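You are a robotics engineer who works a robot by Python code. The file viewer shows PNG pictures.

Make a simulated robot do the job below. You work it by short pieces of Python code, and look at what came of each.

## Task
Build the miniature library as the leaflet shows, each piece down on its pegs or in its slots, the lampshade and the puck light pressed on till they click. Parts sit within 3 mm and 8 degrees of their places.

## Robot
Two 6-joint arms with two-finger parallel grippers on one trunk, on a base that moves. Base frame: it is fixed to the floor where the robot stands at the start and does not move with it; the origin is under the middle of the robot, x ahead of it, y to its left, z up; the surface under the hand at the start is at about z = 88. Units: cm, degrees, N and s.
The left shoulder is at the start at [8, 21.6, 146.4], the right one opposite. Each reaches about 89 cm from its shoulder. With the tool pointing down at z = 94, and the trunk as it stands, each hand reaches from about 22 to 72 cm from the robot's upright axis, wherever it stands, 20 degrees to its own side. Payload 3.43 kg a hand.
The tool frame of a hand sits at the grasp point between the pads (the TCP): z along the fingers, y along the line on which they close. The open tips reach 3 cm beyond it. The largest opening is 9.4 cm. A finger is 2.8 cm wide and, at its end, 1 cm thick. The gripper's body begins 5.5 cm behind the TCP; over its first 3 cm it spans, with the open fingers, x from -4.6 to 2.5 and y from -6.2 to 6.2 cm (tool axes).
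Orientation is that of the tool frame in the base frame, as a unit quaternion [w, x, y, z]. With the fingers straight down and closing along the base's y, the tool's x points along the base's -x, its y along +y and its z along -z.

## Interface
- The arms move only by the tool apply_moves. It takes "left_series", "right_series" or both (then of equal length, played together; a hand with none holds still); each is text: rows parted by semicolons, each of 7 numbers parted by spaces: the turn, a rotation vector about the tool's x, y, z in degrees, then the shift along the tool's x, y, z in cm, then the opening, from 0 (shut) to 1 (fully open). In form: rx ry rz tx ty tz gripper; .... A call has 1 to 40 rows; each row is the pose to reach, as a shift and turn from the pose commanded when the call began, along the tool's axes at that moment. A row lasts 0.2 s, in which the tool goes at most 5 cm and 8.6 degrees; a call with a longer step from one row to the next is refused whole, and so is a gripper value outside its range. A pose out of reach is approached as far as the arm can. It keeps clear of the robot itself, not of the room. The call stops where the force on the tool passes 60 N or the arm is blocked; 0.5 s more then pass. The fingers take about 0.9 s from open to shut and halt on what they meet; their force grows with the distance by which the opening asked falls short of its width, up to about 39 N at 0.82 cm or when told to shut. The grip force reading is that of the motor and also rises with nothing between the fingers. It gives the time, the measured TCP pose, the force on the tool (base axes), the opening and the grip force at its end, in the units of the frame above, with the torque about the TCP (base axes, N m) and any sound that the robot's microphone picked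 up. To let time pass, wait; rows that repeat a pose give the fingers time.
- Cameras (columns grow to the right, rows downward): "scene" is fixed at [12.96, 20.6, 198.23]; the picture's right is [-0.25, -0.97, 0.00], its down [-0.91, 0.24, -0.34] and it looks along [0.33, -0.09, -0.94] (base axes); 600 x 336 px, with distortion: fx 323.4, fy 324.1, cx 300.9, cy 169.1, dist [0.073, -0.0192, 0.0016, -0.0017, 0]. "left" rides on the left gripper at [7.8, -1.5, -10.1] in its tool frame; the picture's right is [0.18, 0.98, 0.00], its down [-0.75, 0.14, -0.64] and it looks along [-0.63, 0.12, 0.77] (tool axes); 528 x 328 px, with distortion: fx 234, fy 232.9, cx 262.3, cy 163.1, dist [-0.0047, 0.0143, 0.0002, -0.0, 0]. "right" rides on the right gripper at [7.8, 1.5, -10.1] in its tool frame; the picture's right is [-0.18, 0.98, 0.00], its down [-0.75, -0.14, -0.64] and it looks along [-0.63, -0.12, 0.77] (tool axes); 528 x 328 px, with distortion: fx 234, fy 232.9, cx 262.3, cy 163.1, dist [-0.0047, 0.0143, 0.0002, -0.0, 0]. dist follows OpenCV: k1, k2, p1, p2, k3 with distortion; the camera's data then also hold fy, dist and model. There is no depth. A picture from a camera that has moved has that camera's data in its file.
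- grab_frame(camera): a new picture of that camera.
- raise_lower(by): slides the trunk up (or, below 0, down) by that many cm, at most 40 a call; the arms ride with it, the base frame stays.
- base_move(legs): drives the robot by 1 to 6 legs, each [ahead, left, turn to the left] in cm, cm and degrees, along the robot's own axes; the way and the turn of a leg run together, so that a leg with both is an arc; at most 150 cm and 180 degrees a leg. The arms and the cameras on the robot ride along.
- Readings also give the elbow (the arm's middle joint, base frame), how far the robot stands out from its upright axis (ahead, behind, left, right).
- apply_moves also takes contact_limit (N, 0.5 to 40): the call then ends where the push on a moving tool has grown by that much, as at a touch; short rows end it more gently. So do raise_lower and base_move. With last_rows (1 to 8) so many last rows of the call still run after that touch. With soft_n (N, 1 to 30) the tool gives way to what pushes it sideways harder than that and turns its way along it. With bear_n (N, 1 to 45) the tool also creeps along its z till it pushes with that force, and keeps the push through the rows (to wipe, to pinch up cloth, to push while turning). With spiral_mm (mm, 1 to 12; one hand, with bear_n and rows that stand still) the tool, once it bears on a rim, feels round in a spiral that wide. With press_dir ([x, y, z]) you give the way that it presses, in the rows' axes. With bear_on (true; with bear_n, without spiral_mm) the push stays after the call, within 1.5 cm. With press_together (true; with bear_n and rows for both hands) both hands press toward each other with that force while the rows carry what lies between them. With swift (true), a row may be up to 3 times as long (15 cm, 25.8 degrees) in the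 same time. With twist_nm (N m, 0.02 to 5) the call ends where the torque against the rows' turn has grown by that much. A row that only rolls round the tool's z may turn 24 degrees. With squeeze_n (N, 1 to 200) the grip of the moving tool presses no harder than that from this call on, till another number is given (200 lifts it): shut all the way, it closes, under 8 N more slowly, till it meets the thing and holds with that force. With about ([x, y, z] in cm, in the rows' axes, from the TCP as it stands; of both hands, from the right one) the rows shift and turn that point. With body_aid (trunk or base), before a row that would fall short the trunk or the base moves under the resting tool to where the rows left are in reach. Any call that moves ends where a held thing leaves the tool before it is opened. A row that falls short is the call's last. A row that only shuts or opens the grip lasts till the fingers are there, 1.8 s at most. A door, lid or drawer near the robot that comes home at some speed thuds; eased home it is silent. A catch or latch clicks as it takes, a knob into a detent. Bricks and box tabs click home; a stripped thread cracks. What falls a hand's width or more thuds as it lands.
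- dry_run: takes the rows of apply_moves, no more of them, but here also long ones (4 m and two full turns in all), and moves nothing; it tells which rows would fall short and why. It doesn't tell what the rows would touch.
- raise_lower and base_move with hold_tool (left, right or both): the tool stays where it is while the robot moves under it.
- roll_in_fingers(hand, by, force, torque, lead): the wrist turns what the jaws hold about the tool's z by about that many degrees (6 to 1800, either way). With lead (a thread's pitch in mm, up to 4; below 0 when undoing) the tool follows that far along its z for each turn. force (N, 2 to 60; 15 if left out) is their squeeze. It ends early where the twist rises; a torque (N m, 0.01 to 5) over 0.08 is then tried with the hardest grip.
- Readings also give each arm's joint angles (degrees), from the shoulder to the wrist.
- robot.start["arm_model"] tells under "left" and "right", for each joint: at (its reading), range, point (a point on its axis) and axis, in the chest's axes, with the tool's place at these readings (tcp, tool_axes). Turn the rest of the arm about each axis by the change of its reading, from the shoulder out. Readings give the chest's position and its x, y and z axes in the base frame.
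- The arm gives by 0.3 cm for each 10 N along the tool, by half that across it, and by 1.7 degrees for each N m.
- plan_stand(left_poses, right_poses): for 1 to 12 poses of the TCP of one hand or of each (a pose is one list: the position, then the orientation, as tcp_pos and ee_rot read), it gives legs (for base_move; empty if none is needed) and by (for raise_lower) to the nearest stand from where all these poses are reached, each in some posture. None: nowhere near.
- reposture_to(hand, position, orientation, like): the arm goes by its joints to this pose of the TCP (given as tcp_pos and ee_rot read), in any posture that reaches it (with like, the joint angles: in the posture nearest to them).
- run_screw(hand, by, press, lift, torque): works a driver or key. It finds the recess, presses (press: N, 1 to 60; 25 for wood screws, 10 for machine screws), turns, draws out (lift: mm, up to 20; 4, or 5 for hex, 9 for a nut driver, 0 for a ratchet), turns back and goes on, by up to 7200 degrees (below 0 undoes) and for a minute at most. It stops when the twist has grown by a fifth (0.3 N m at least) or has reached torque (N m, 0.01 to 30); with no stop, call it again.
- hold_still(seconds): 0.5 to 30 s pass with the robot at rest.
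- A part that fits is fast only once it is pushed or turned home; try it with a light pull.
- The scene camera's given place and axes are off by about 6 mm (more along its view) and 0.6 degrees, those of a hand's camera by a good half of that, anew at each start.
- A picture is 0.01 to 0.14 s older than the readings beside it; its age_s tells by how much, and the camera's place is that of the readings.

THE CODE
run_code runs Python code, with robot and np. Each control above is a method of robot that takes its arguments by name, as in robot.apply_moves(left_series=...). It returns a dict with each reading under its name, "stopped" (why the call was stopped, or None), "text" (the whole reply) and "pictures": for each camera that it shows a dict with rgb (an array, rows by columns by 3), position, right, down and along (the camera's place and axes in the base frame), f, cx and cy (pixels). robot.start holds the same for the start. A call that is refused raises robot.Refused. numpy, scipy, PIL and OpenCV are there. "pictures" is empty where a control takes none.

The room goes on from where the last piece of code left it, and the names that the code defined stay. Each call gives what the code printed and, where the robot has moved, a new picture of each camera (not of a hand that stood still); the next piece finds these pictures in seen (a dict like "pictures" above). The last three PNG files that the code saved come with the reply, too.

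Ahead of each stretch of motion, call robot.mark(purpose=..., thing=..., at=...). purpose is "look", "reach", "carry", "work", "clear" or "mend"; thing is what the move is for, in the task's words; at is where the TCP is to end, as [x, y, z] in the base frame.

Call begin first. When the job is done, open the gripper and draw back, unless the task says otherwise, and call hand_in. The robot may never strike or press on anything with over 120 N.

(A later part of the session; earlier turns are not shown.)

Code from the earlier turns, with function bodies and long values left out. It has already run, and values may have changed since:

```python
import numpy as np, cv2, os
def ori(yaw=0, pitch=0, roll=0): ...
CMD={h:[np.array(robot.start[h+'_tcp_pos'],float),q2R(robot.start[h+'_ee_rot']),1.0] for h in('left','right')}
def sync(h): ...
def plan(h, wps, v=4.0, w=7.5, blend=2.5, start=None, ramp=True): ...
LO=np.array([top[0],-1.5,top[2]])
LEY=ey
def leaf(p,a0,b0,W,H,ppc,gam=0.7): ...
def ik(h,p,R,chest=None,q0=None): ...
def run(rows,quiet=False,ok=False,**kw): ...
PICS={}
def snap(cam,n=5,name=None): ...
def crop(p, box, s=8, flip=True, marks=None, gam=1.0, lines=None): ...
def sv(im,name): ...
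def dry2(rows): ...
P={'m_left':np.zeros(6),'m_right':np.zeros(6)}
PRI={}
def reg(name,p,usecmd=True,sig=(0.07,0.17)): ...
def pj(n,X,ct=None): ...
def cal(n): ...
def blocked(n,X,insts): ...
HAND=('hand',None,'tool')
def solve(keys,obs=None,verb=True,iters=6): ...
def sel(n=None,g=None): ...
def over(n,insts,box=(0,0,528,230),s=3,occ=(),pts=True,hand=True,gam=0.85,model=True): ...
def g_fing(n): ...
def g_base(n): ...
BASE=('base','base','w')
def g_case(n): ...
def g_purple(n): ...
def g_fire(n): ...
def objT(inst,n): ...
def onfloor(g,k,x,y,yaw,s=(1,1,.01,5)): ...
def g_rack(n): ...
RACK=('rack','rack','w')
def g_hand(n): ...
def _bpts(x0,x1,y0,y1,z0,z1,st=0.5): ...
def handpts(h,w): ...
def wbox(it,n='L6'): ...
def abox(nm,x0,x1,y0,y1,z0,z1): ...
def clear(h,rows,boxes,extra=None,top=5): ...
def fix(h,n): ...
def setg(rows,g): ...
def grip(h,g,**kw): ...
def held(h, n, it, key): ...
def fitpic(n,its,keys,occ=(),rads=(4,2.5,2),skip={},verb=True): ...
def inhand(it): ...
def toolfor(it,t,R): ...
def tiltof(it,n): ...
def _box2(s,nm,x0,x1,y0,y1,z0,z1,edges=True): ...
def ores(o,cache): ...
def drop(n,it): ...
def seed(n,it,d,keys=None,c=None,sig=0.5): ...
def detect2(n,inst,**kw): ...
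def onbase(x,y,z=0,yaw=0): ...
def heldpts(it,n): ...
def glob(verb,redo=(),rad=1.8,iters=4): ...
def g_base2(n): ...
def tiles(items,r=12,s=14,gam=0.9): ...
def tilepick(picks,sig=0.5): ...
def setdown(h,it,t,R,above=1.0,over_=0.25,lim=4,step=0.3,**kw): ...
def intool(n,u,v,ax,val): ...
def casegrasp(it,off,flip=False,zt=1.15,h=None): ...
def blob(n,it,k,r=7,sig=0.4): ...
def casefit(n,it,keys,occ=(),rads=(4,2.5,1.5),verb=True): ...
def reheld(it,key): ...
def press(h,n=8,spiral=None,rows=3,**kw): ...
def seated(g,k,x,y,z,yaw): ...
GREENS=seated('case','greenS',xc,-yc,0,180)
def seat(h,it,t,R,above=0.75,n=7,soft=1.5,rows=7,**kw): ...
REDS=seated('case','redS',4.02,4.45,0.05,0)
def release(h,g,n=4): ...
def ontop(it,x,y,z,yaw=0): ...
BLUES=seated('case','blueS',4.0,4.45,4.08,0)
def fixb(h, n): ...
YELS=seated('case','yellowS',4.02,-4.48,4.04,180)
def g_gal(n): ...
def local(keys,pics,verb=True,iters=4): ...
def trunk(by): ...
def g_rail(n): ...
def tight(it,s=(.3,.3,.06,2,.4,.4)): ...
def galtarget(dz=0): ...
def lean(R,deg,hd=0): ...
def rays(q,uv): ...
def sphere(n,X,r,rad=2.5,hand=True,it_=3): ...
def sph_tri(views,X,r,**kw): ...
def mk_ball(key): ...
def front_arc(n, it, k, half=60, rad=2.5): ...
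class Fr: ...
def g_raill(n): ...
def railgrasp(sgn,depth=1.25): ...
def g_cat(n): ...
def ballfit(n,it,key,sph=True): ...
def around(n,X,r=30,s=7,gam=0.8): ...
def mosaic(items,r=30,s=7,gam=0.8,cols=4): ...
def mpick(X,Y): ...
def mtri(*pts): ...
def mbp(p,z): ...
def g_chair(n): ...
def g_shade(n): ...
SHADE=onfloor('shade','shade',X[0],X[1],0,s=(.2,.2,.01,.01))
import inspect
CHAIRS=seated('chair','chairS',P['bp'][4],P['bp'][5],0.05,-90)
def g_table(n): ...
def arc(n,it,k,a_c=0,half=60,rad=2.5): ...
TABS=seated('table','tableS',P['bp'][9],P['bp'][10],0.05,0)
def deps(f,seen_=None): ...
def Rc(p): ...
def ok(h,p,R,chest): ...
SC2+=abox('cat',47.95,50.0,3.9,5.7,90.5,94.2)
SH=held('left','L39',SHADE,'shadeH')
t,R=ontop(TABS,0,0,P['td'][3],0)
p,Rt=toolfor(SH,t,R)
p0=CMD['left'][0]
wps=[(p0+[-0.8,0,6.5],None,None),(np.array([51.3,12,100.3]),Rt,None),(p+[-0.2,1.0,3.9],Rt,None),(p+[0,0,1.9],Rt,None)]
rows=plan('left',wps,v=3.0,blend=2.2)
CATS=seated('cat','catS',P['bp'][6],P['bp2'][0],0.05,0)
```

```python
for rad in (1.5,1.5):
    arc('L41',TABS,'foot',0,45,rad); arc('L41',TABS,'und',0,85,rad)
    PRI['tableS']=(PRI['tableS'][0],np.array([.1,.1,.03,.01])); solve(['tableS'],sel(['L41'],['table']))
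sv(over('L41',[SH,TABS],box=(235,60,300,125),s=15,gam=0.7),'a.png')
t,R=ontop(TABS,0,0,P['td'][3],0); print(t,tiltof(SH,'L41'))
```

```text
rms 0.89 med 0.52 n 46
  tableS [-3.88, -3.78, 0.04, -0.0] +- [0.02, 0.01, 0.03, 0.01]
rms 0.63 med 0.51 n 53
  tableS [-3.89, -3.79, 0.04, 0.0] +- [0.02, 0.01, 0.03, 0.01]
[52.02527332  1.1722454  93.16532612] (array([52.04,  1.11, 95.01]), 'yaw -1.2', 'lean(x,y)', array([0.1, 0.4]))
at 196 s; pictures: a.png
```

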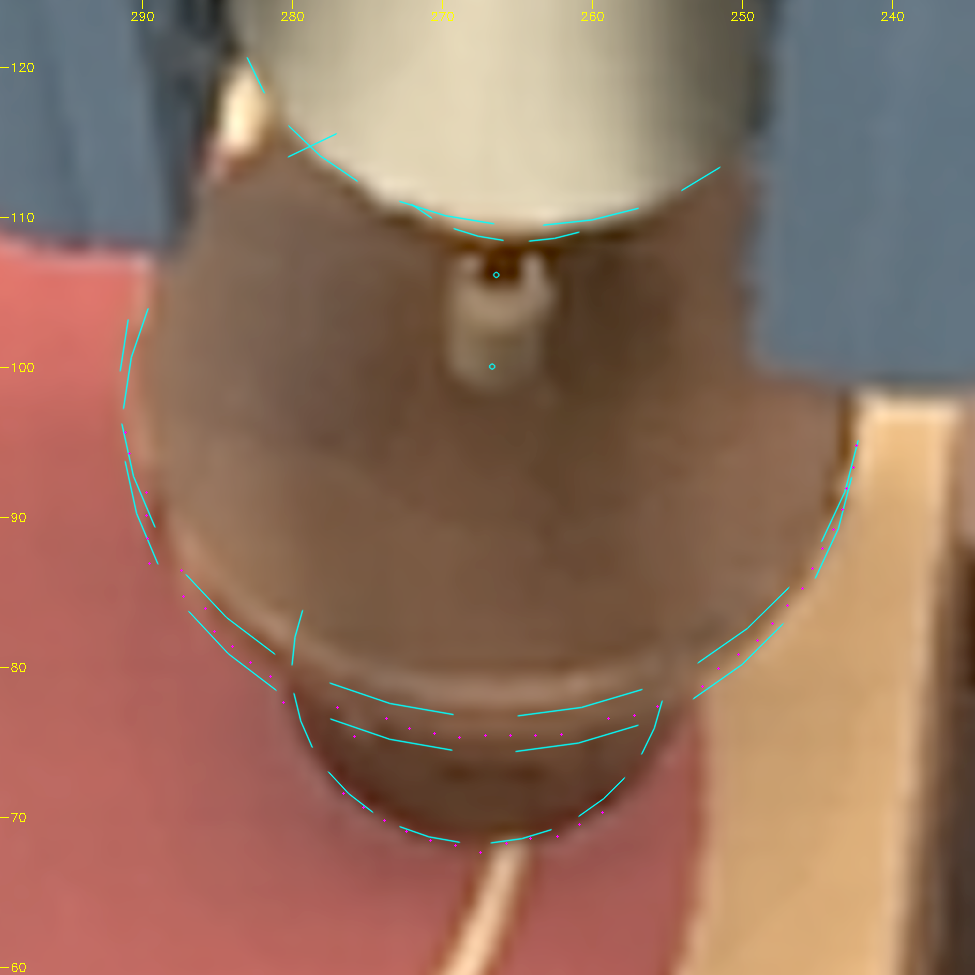

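```python
P['tableS'][:2]=[-3.835,-3.795]
t,R=ontop(TABS,0,0,P['td'][3],-0.5)
fix('left','L41')
r=seat('left',SH,t,R,above=0.85,n=4,rows=9,squeeze_n=25)
print(r['text'][-600:])
reg('L42',snap('left'),False)
fitpic('L42',[BASE],['p_L42'],occ=[SH,CATS,TABS,CHAIRS,GREENS,YELS,REDS,BLUES])
print(tiltof(SH,'L42'),t)
sv(over('L42',[SH,TABS],box=(225,70,305,160),s=12,gam=0.7),'a.png')
```

```text
fix [-0.06 -0.03 -0.06] [-0.36  0.09 -0.57]
left tcp [52.12  1.14 96.35] z [ 0.128 -0.01  -0.992] yaw -1.6 F [1.2, -2.3, 3.1] T [-0.14, -0.08, 0.0] w 2.03 gf 22.5 J [-32.7, 3.0, 0.0, 97.7, -3.4, -94.2, 30.5]
t 199.0 chest [10.07, -0.16, 150.48] stopped: None ["left joints allow a turn about the tool's z of: [200.0, -140.0]", 'heard: snap']
height over seat 0.04 xy [ 0.01 -0.06]
3, 0.999, 0.0]
right_contact_force: [-0.3, 0.1, 0.6]
right_mean force: [-0.19, 0.03, -0.06]
right_wrist_torque: [-0.01, -0.03, -0.01]
right_gripper_width: 7.6
right_grip_force: 0.1
right_joint angles: [13.9, 13.7, 0.0, 93.9, 1.2, -102.9, -13.8]
right_elbow: [29.75, -24.7, 116.05]
left joints allow a turn about the tool's z of: [200.0, -140.0]
trunk travel left (down, up): [-83.6, 0.4]
robot x, y, heading: [10.1, -0.44, 0.1]
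stands out: [56.1, 37.7, 31.2, 37.4]
chest position: [10.07, -0.16, 150.48]
chest axes: [[1.0, 0.0029, -0.0001], [-0.0029, 1.0, 0.0004], [0.0001, -0.0004, 1.0]]
heard: snap
rms 0.48 med 0.27 n 507
  p_L42 [0.03, -0.01, 0.08, -0.28, 0.25, 0.22] +- [0.02, 0.01, 0.02, 0.11, 0.12, 0.05]
(array([52.09,  1.1 , 93.22]), 'yaw -0.8', 'lean(x,y)', array([0.3, 0.6])) [52.08147125  1.16572119 93.16532612]
at 199 s; pictures: scene, left, a.png
```

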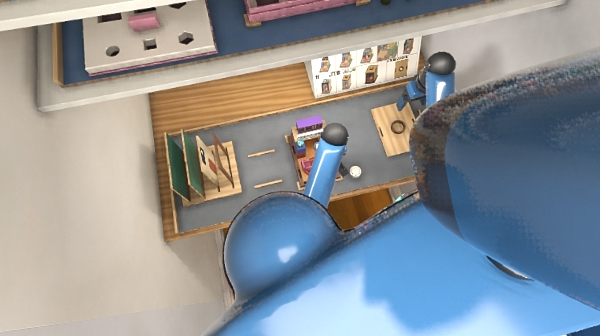

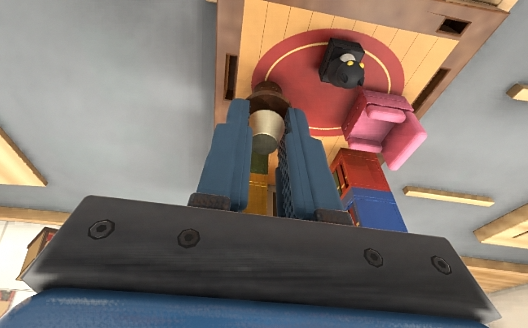

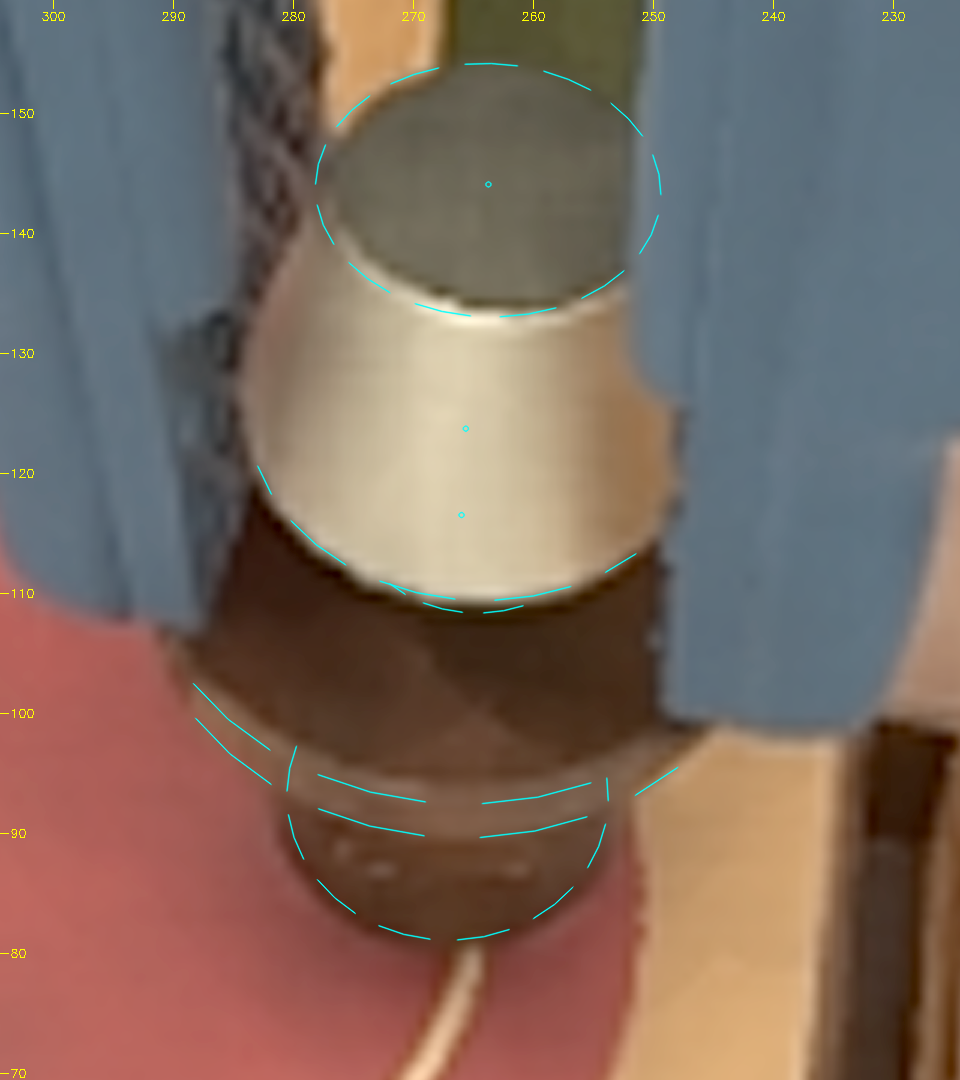

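```python
fixb('left','L42')
p0,R0_,g0=CMD['left']
robot.mark(purpose='work',thing='lampshade',at=[float(x) for x in p0+[0,0,0.4]])
r=run({'left':[(p0+[0,0,z],R0_,g0) for z in (0.15,0.3,0.42,0.42)]},contact_limit=8,ok=True)
print(r['text'][-200:])
reg('L43',snap('left'),False)
fitpic('L43',[BASE],['p_L43'],occ=[SH,CATS,TABS,CHAIRS,GREENS,YELS,REDS,BLUES])
print(tiltof(SH,'L43'),t)
sv(np.hstack([over('L43',[SH,TABS],box=(230,70,300,160),s=10,gam=0.7),over('L42',[SH,TABS],box=(230,70,300,160),s=10,gam=0.7)]),'a.png')
```

```text
fix [0.02 0.03 0.02] [-0.33  0.27  0.25]
left tcp [52.11  1.17 96.64] z [ 0.128 -0.008 -0.992] yaw -1.5 F [1.9, -2.0, -1.6] T [-0.07, -0.13, -0.01] w 2.03 gf 22.6 J [-32.8, 3.0, 0.0, 98.1, -3.5, -94.7, 30.6]
t 200.0 chest [10.12, -0.13, 150.47] stopped: None ["left joints allow a turn about the tool's z of: [200.0, -140.0]"]
obot x, y, heading: [10.09, -0.43, 0.1]
stands out: [56.2, 37.7, 31.2, 37.4]
chest position: [10.12, -0.13, 150.47]
chest axes: [[1.0, 0.0031, -0.0005], [-0.0031, 1.0, 0.0003], [0.0005, -0.0003, 1.0]]
rms 0.55 med 0.39 n 494
  p_L43 [-0.04, -0.08, -0.06, -0.23, 0.17, -0.21] +- [0.02, 0.01, 0.02, 0.11, 0.13, 0.05]
(array([52.08,  1.06, 93.41]), 'yaw -1.2', 'lean(x,y)', array([0.2, 0.4])) [52.08147125  1.16572119 93.16532612]
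at 200 s; pictures: scene, a.png
```

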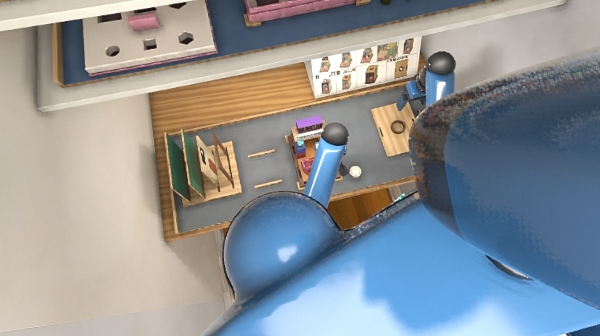

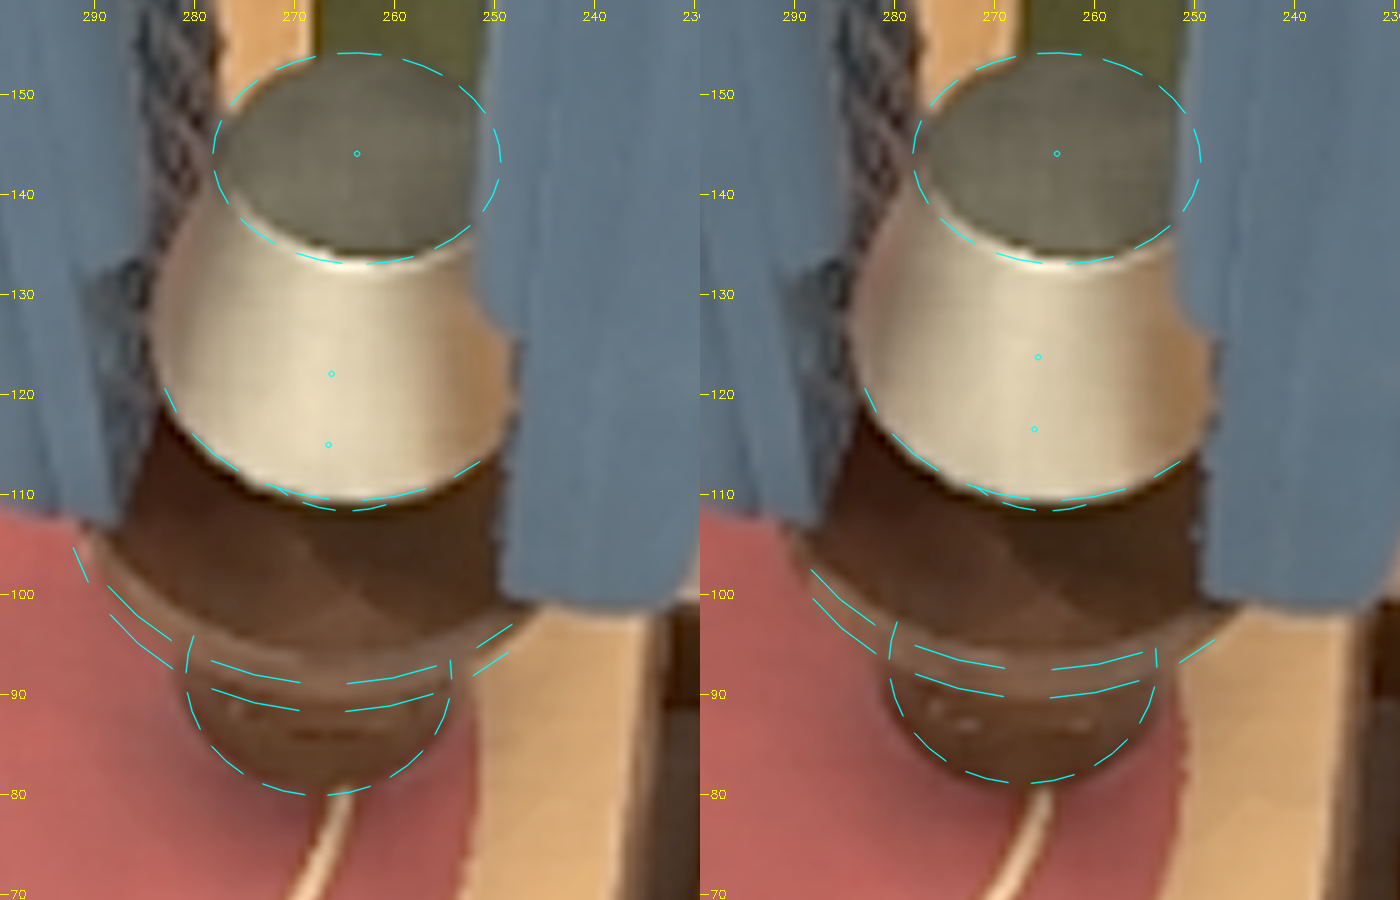

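```python
robot.mark(purpose='work',thing='lampshade',at=[float(x) for x in p0])
r=press('left',7,rows=4,soft_n=1.0,press_dir=[float(x) for x in CMD['left'][1].inv().apply([0,0,-1.])])
reg('L44',snap('left'),False)
fitpic('L44',[BASE],['p_L44'],occ=[SH,CATS,TABS,CHAIRS,GREENS,YELS,REDS,BLUES])
print(tiltof(SH,'L44'),t)
sv(np.hstack([over('L44',[SH,TABS],box=(230,70,300,160),s=10,gam=0.7),over('L42',[SH,TABS],box=(230,70,300,160),s=10,gam=0.7)]),'a.png')
```

```text
left tcp [52.24  1.09 96.37] z [ 0.126 -0.01  -0.992] yaw -1.6 F [-1.6, -0.3, 8.6] T [-0.13, 0.08, -0.01] w 2.03 gf 22.7 J [-32.6, 3.2, 0.0, 97.4, -3.3, -94.3, 30.4]
t 201.0 chest [9.88, 0.07, 150.46] stopped: None ["left joints allow a turn about the tool's z of: [200.0, -140.0]"]
rms 0.56 med 0.33 n 484
  p_L44 [-0.05, -0.05, 0.02, -0.18, 0.23, -0.2] +- [0.02, 0.01, 0.02, 0.12, 0.12, 0.05]
(array([52.11,  1.06, 93.19]), 'yaw -1.2', 'lean(x,y)', array([0.4, 0.4])) [52.08147125  1.16572119 93.16532612]
at 201 s; pictures: scene, a.png
```

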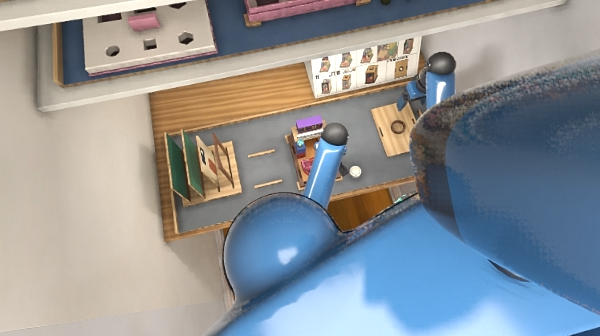

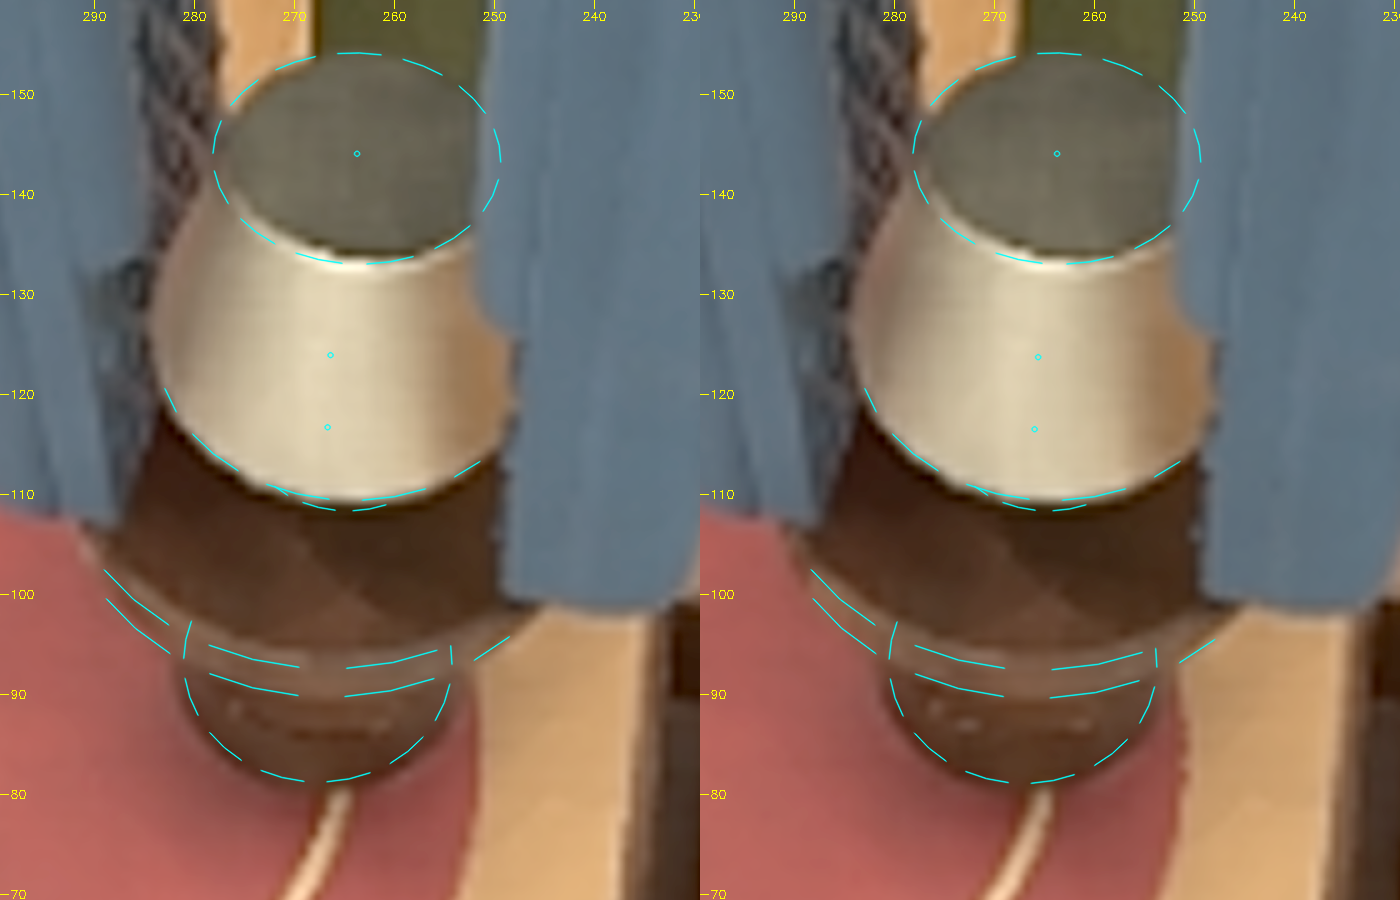

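```python
print(LO,LEY)
X=np.array([59,42,98.])
c=[]
for n in PICS:
    if n[0] not in 'LR': continue
    q=cal(n); uv=np.array(pj(n,X)).ravel(); d=np.linalg.norm(X-q['position'])
    if -60<uv[0]<588 and -20<uv[1]<340 and (X-q['position'])@q['along']>0 and not blocked(n,X[None],[HAND])[0]: c.append((round(float(d),1),n,uv.round(0).tolist(),np.round(q['position']).tolist()))
for x in sorted(c): print(x)
```

```text
[ 94.42119248  -1.5        113.83897999] [-0.50507809  0.         -0.86307365]
(22.6, 'L10', [431.0, 215.0], [73.0, 28.0, 109.0])
(24.8, 'L37', [506.0, 258.0], [45.0, 22.0, 104.0])
(24.9, 'L38', [502.0, 256.0], [45.0, 22.0, 104.0])
at 201 s; pictures: none, as the robot has not moved
```

```python
sc=snap('scene'); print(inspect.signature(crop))
sv(crop(sc,(155,115,255,220),12,False),'a.png')
c=[]
for n in PICS:
    if n[0] not in 'LR': continue
    q=cal(n); Xs=np.array([(x,y,z) for x in (51,55,59,63,67) for y in (35,40,45,50) for z in (91,95,99,103,106)],float); uv=pj(n,Xs)
    ok_=(uv[:,0]>0)&(uv[:,0]<528)&(uv[:,1]>0)&(uv[:,1]<328)&((Xs-q['position'])@q['along']>0.3*np.linalg.norm(Xs-q['position'],axis=1))&~blocked(n,Xs,[HAND])
    if ok_.sum()>3: c.append((int(ok_.sum()),n,np.round(q['position']).tolist()))
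print(sorted(c,reverse=True))
ns=[x[1] for x in sorted(c,reverse=True)][:9]
sv(np.vstack([np.hstack([cv2.putText(np.ascontiguousarray(PICS[n]['rgb'][::-1,::-1]),n,(5,20),0,0.7,(0,255,0),2) for n in (ns+ns)[i:i+3]]) for i in (0,3,6)]),'b.png')
```

```text
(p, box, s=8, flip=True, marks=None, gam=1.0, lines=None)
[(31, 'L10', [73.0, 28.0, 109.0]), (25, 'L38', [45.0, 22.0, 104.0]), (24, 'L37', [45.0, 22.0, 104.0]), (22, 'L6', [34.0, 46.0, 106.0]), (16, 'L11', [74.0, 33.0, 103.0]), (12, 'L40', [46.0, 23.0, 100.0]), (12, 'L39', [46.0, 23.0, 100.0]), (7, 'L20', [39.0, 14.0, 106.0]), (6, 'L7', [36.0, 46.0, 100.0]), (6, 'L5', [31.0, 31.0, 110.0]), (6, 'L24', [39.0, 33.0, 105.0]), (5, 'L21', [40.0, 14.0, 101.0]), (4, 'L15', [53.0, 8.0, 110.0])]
at 201 s; pictures: a.png, b.png
```

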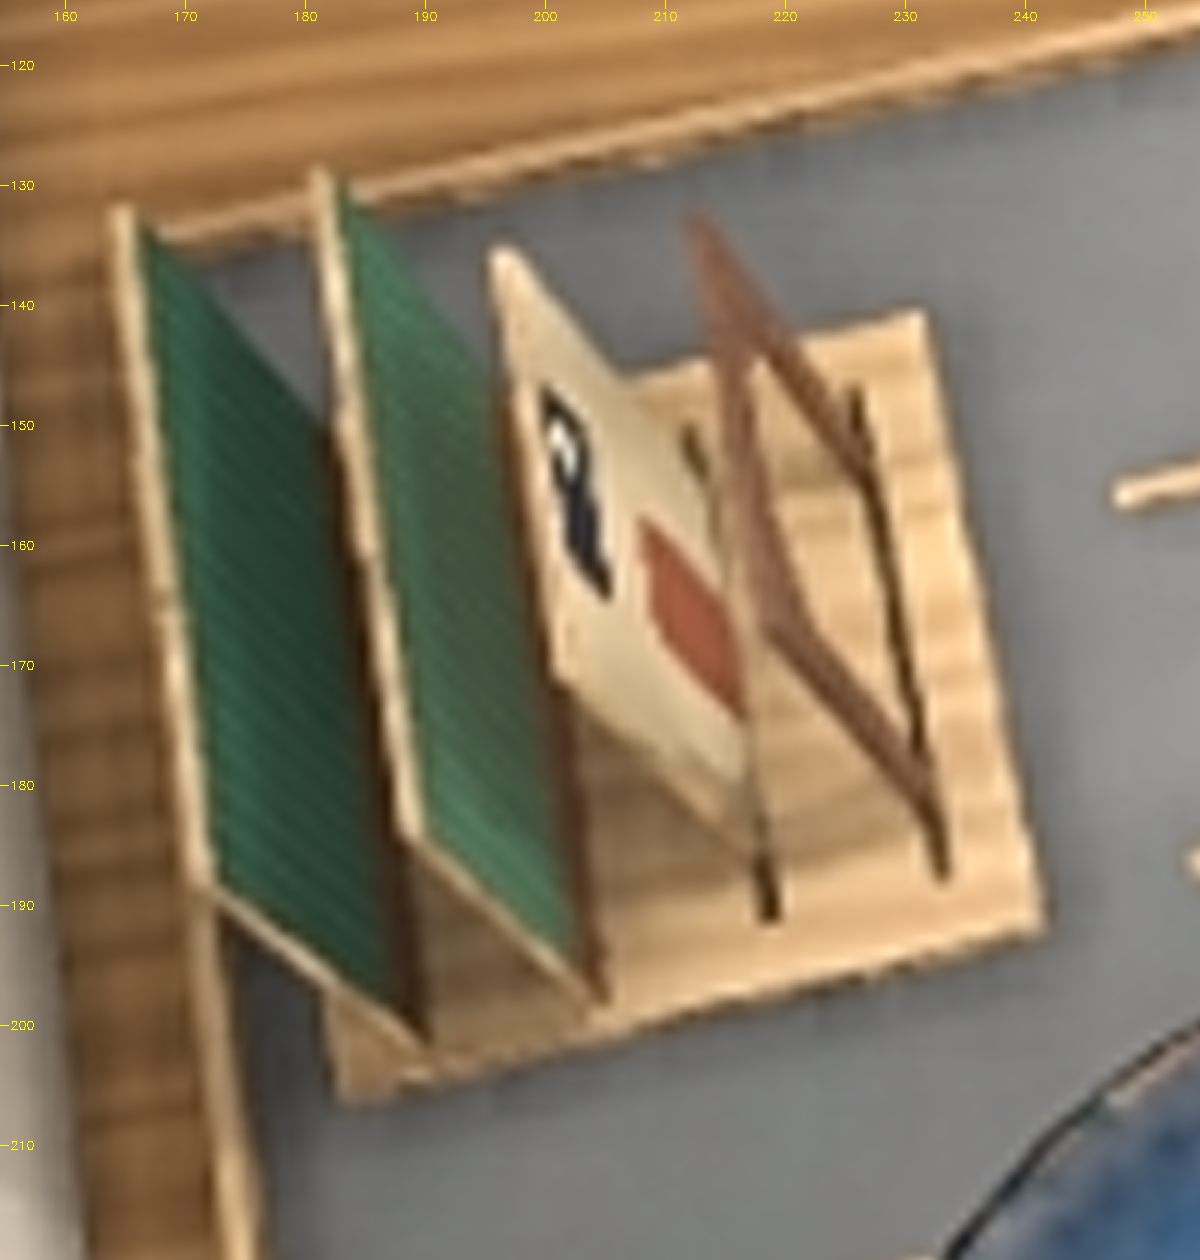

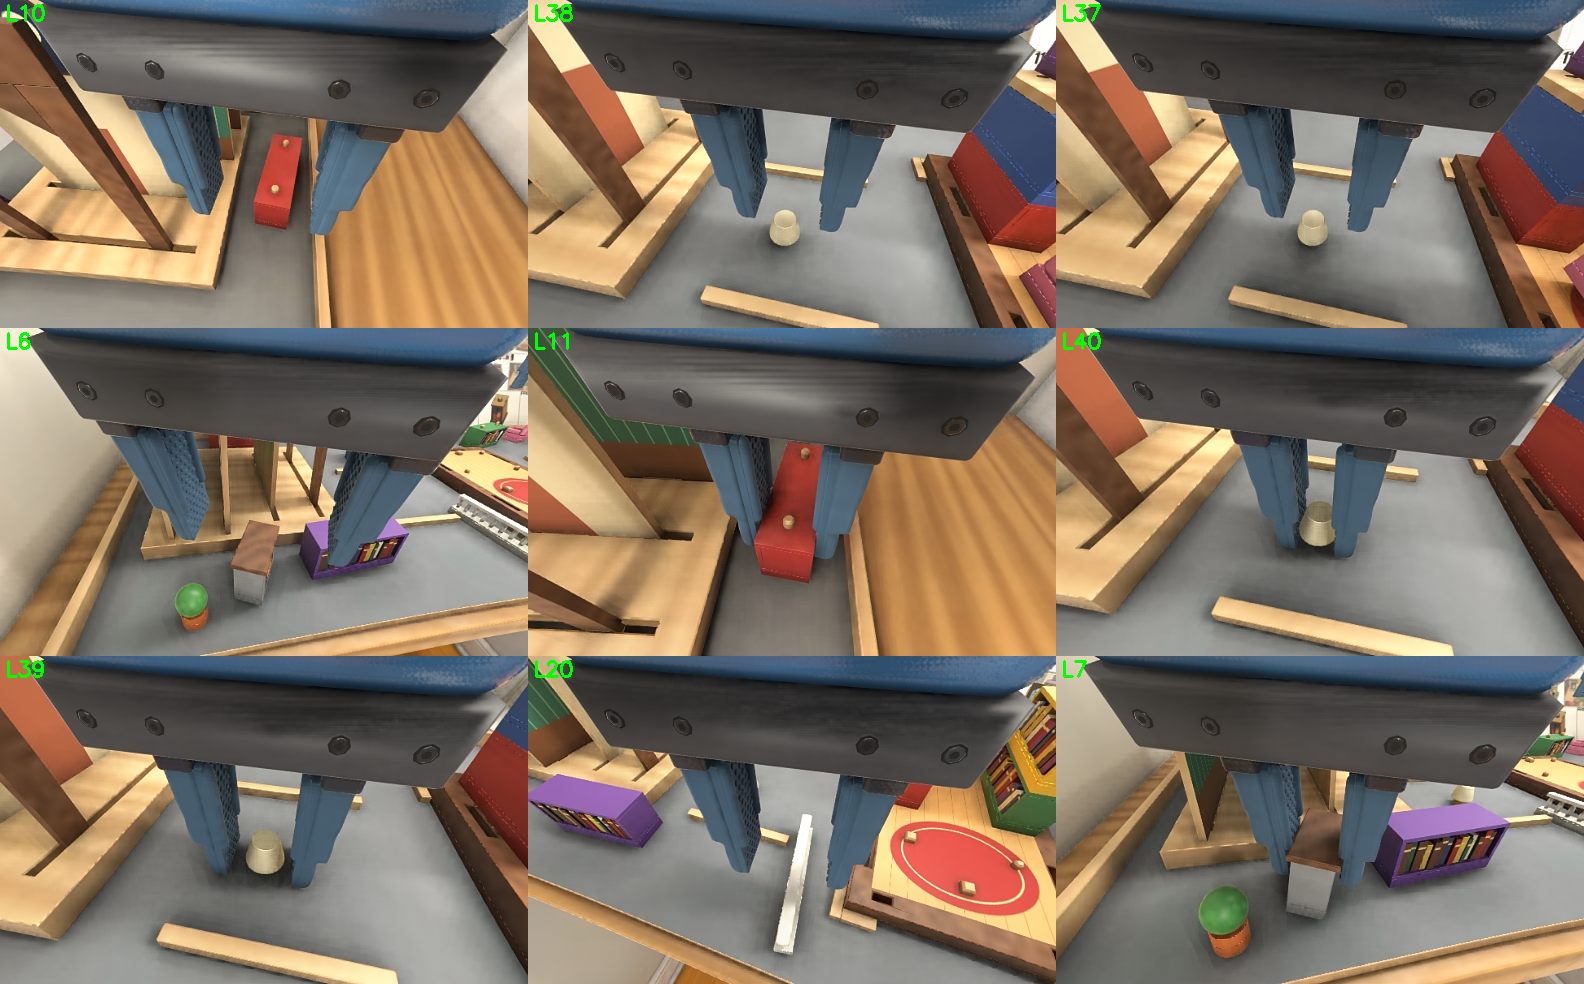

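```python
def bestleaf(a,b,k=3):
    X=LO+b*LEY+a*np.array([0,-1,0]); c=[]
    for n in PICS:
        if n[0] not in 'LR': continue
        q=cal(n); Xs=np.array([X+da*np.array([0,-1,0])+db*LEY for da in(-3,0,3) for db in (-3,0,3)]); uv=pj(n,Xs)
        ok_=(uv[:,0]>0)&(uv[:,0]<528)&(uv[:,1]>0)&(uv[:,1]<328)&((Xs-q['position'])@q['along']>0.3*np.linalg.norm(Xs-q['position'],axis=1))&~blocked(n,Xs,[HAND])
        if ok_.sum()>=6: 
            ar=abs(np.cross(uv[7]-uv[1],uv[5]-uv[3])); c.append((round(float(np.sqrt(ar)/6),1),int(ok_.sum()),n))
    return sorted(c,reverse=True)[:k]
for b in (15,24):
    for a in (5,16,27,38): print(a,b,bestleaf(a,b))
sv(np.vstack([leaf(cal('R25'),10,17,33,13.5,45),leaf(cal('R36'),0,10,33,20,45)]),'a.png')
```

```text
5 15 [(13.2, 7, 'R6'), (10.9, 6, 'L30'), (10.3, 8, 'L32')]
16 15 [(9.8, 6, 'R5'), (3.7, 6, 'L28')]
27 15 [(14.3, 9, 'R5'), (3.1, 9, 'L28')]
38 15 [(2.6, 9, 'L28')]
5 24 [(16.6, 8, 'R7'), (10.6, 7, 'R15'), (9.9, 8, 'R14')]
16 24 [(14.8, 9, 'R21'), (13.7, 9, 'R6'), (12.1, 9, 'R20')]
27 24 []
38 24 [(5.5, 6, 'R19'), (5.3, 7, 'R18')]
at 201 s; pictures: a.png
```

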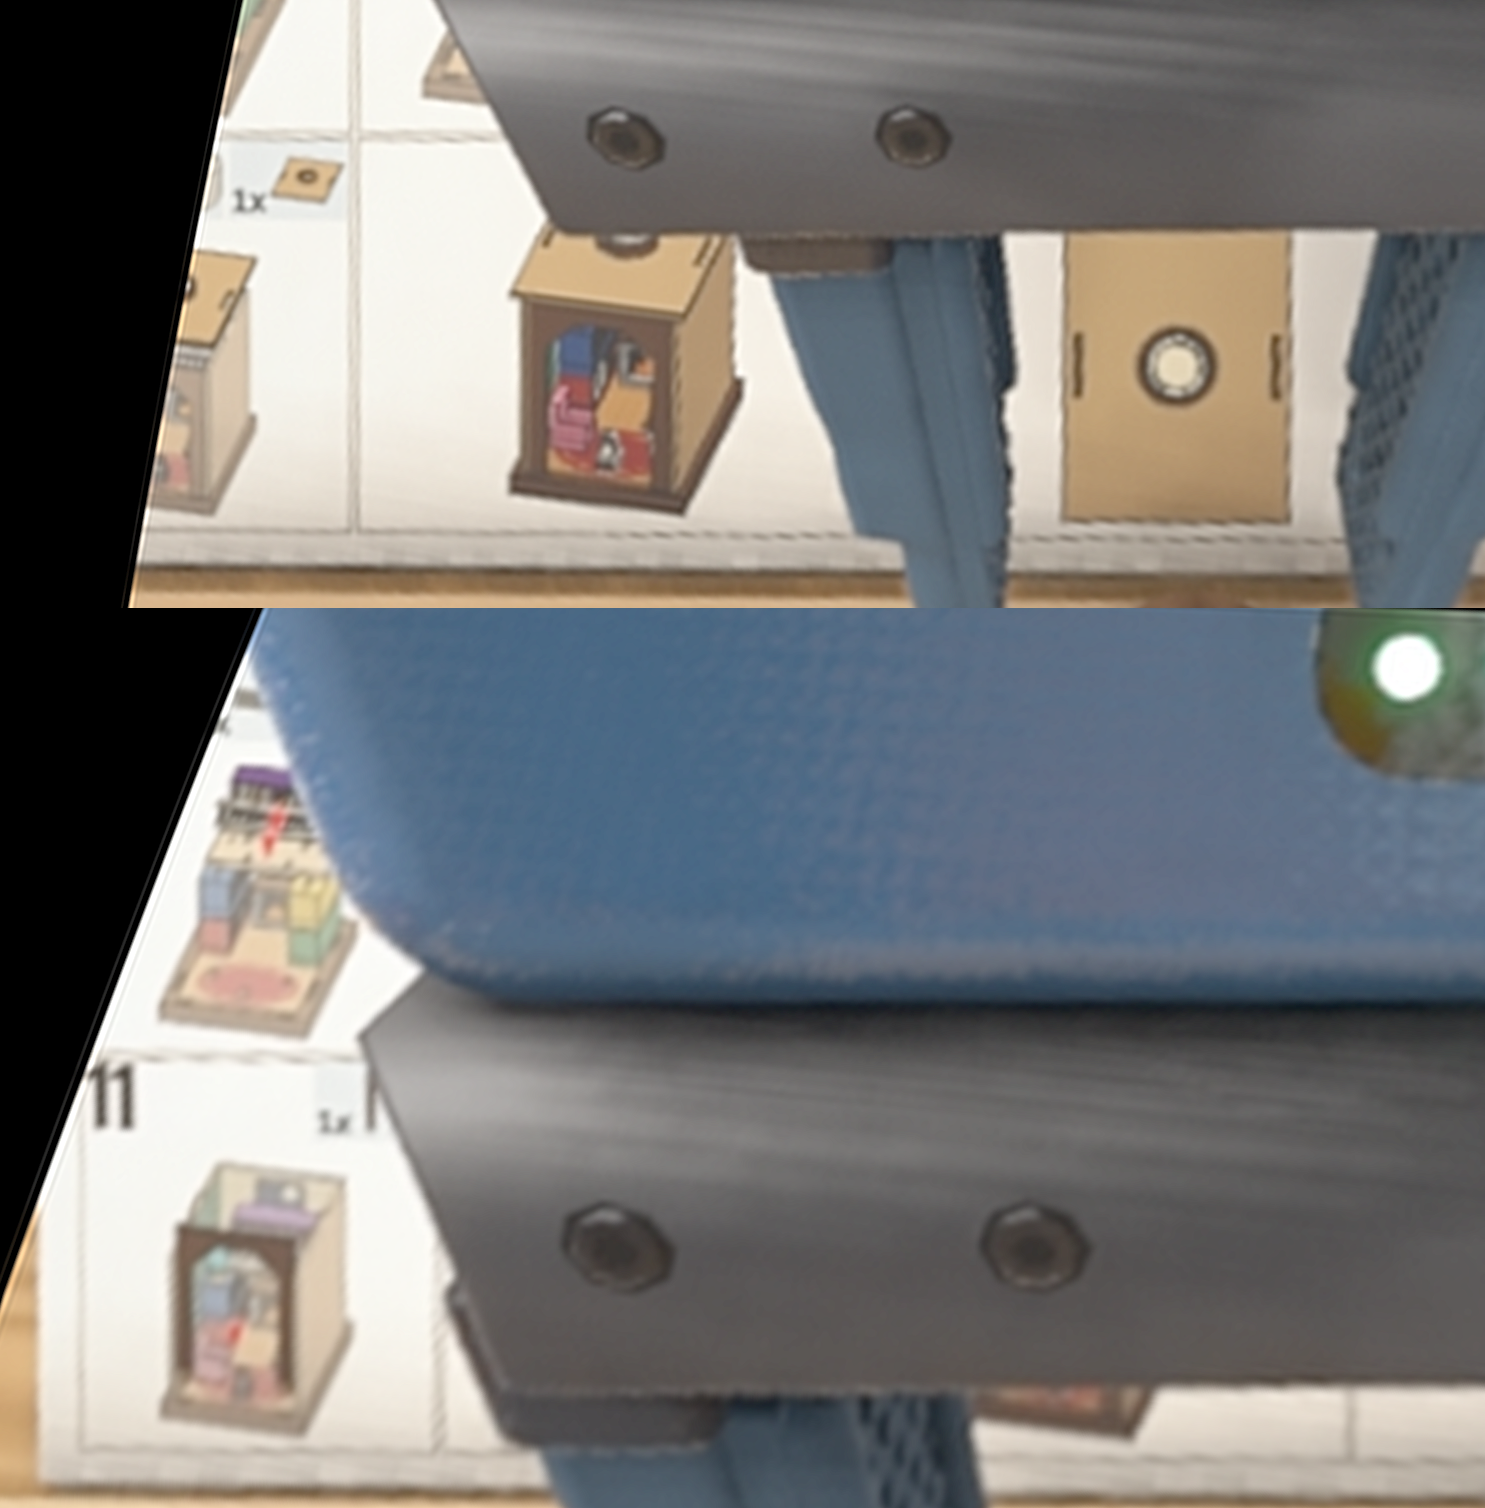

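```python
def ok(h,p,R,chest):
    yaw=np.degrees(np.arctan2(*(R.apply([-1,0,0])[[1,0]])))
    best=None
    for j7 in ([-yaw] if abs(abs(yaw)-180)>60 else [170,-170]):
        for s in (1,-1):
            q,e,el=ik(h,np.array(p,float),R,chest=chest,q0=[0,30,0,70,0,-100,np.clip(s*j7,-170,170)])
            if best is None or e<best[1]-0.02: best=(q,e)
    return best
T_=[('Bg',(59,40,106.5),0,15),('Bup',(59,40,109),0,15),('Bback',(73,40,109),0,15),('Bmid',(70,22,109),-60,15),('Bpre',(67,3.5,108),-90,15),('Bw',(64.8,3.5,106.5),-90,15),
('Lg',(59,45,110),0,15),('Lback',(75.5,39,110),0,15),('Lw',(55,11.3,110),0,15),
('Rg',(59,50,110),0,0),('R90',(68,42,110),-90,0),('R90b',(68.5,5,110),-90,0),('R135',(64,-12,110),-135,0),('R180',(56,-5,110),-179,0),('R+90',(68,42,110),90,0),('R+180',(56,-5,110),179,0),
('Ag0',(59,35,108.5),0,15),('A15',(44.8,4,108),-90,15),('A25',(44.8,4,107.5),-90,25),('A35',(44.8,4,107.3),-90,35),('A35r',(44.8,0,107.3),-90,35)]
for ch in [(0,0),(-3,0),(-2,5)]:
    print(ch,' '.join('%s:%d/%d/%d/%d%s'%(k,q[3],q[4],q[5],q[6],'' if e<0.1 else '(%.1f)'%e) for k,v,yw,pt in T_ for q,e in [ok('left',v,ori(yw,pt),(ch[0],ch[1],150.5))]))
    print('   right',[(v,pt,ok('right',v,ori(0,pt),(ch[0],ch[1],150.5))) for v,pt in [((58.7,-28.7,92.5),0),((55.5,5,111.5),0),((55.5,5,111.5),10),((45.7,-8,92.5),10),((45,-3,113),10),((55,5,114),10)]])
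```

```text
(0, 0) Bg:86/6/-96/-21 Bup:89/6/-100/-20 Bback:42/4/-79/-17 Bmid:57/14/-94/-63 Bpre:51/15/-93/-76 Bw:58/15/-95/-76 Lg:84/7/-100/-25 Lback:27/4/-72/-16 Lw:104/-4/-106/12 Rg:64/0/-105/-29 R90:40/0/-94/-109 R90b:44/0/-96/-75 R135:18/0/-83/-104 R180:75/0/-110/-150 R+90:40/0/-94/71 R+180:75/0/-110/-152 Ag0:92/4/-100/-15 A15:111/16/-114/-65 A25:110/26/-109/-66 A35:109/36/-104/-69 A35r:107/34/-101/-65
   right [((58.7, -28.7, 92.5), 0, (array([  8.,  28.,   0.,  56.,   0., -84.,  -8.]), 0.0)), ((55.5, 5, 111.5), 0, (array([ -29.,   35.,    0.,   78.,    0., -113.,   29.]), 0.0)), ((55.5, 5, 111.5), 10, (array([ -31.,   30.,    0.,   86.,   -5., -108.,   29.]), 0.0)), ((45.7, -8, 92.5), 10, (array([-22.,   2.,   0.,  92.,  -4., -84.,  22.]), 0.0)), ((45, -3, 113), 10, (array([ -29.,   10.,    0.,  119.,   -6., -115.,   26.]), 1.51)), ((55, 5, 114), 10, (array([ -31.,   31.,    0.,   90.,   -6., -112.,   29.]), 0.0))]
(-3, 0) Bg:78/5/-93/-20 Bup:81/5/-97/-19 Bback:12/5/-63/-18(0.3) Bmid:41/14/-86/-65 Bpre:33/15/-85/-79 Bw:44/15/-89/-78 Lg:77/6/-97/-24 Lback:12/4/-61/-16(1.6) Lw:98/-3/-104/12 Rg:53/0/-100/-28 R90:12/0/-78/-108(0.5) R90b:12/0/-79/-75(0.1) R135:12/0/-76/-105(1.6) R180:67/0/-106/-151 R+90:12/0/-78/72(0.5) R+180:67/0/-106/-153 Ag0:85/4/-97/-14 A15:105/16/-113/-66 A25:105/26/-108/-68 A35:103/36/-104/-70 A35r:102/35/-100/-66
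   right [((58.7, -28.7, 92.5), 0, (array([  8.,  35.,   0.,  44.,   0., -79.,  -8.]), 0.0)), ((55.5, 5, 111.5), 0, (array([ -28.,   39.,    0.,   70.,    0., -109.,   28.]), 0.0)), ((55.5, 5, 111.5), 10, (array([ -29.,   34.,    0.,   79.,   -5., -104.,   28.]), 0.0)), ((45.7, -8, 92.5), 10, (array([-20.,   6.,   0.,  86.,  -3., -83.,  20.]), 0.0)), ((45, -3, 113), 10, (array([ -27.,   14.,    0.,  113.,   -5., -115.,   24.]), 1.06)), ((55, 5, 114), 10, (array([ -30.,   35.,    0.,   83.,   -5., -109.,   28.]), 0.0))]
(-2, 5) Bg:85/4/-95/-15 Bup:88/4/-99/-15 Bback:37/3/-76/-13 Bmid:48/13/-89/-59 Bpre:31/15/-83/-75 Bw:43/14/-87/-73 Lg:85/5/-100/-20 Lback:12/3/-64/-12(0.1) Lw:97/-5/-104/17 Rg:65/0/-106/-24 R90:36/0/-92/-104 R90b:12/0/-79/-71(0.5) R135:12/0/-73/-101(2.7) R180:61/0/-104/-147 R+90:36/0/-92/76 R+180:61/0/-104/-149 Ag0:90/3/-99/-9 A15:103/15/-111/-60 A25:104/24/-105/-62 A35:103/34/-100/-65 A35r:101/33/-97/-61
   right [((58.7, -28.7, 92.5), 0, (array([ 13.,  35.,   0.,  44.,  -0., -79., -13.]), 0.0)), ((55.5, 5, 111.5), 0, (array([ -24.,   34.,    0.,   79.,    0., -114.,   24.]), 0.0)), ((55.5, 5, 111.5), 10, (array([ -25.,   29.,    0.,   88.,   -4., -108.,   23.]), 0.0)), ((45.7, -8, 92.5), 10, (array([-13.,   2.,   0.,  91.,  -2., -84.,  13.]), 0.0)), ((45, -3, 113), 10, (array([ -21.,    9.,    0.,  119.,   -4., -115.,   19.]), 1.4)), ((55, 5, 114), 10, (array([ -25.,   30.,    0.,   91.,   -5., -112.,   23.]), 0.0))]
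at 201 s; pictures: none, as the robot has not moved
```

```python
print(P[RACK[1]],[(k,np.round(P[k],2)) for k in P if k.startswith('rk') or k.startswith('ra')])
sv(over('L10',[RACK],box=(290,30,528,328),s=4,gam=0.75),'a.png')
sv(over('L38',[RACK],box=(340,20,528,328),s=4,gam=0.75),'b.png')
sv(over('L6',[RACK],box=(190,80,420,240),s=6,gam=0.75),'c.png')
```

```text
[59.12194422 42.46595487 90.18272199 -0.64588479] [('rack', array([59.12, 42.47, 90.18, -0.65])), ('rail', array([46.5 , 16.23, 88.8 ,  8.18])), ('railH', array([-0.23, -0.01, -3.36, -0.18, -0.07, -0.38])), ('railH2', array([-0.22, -0.02, -3.35, -0.14, -0.2 , -0.4 ])), ('railS', array([-2.15,  0.  ,  0.66, 90.  ])), ('railL', array([ 2.61, -0.02,  8.67,  0.11,  0.48, 10.27])), ('railH3', array([ 0.  ,  0.08, -4.42, -0.22,  1.  , -0.35]))]
at 201 s; pictures: a.png, b.png, c.png
```

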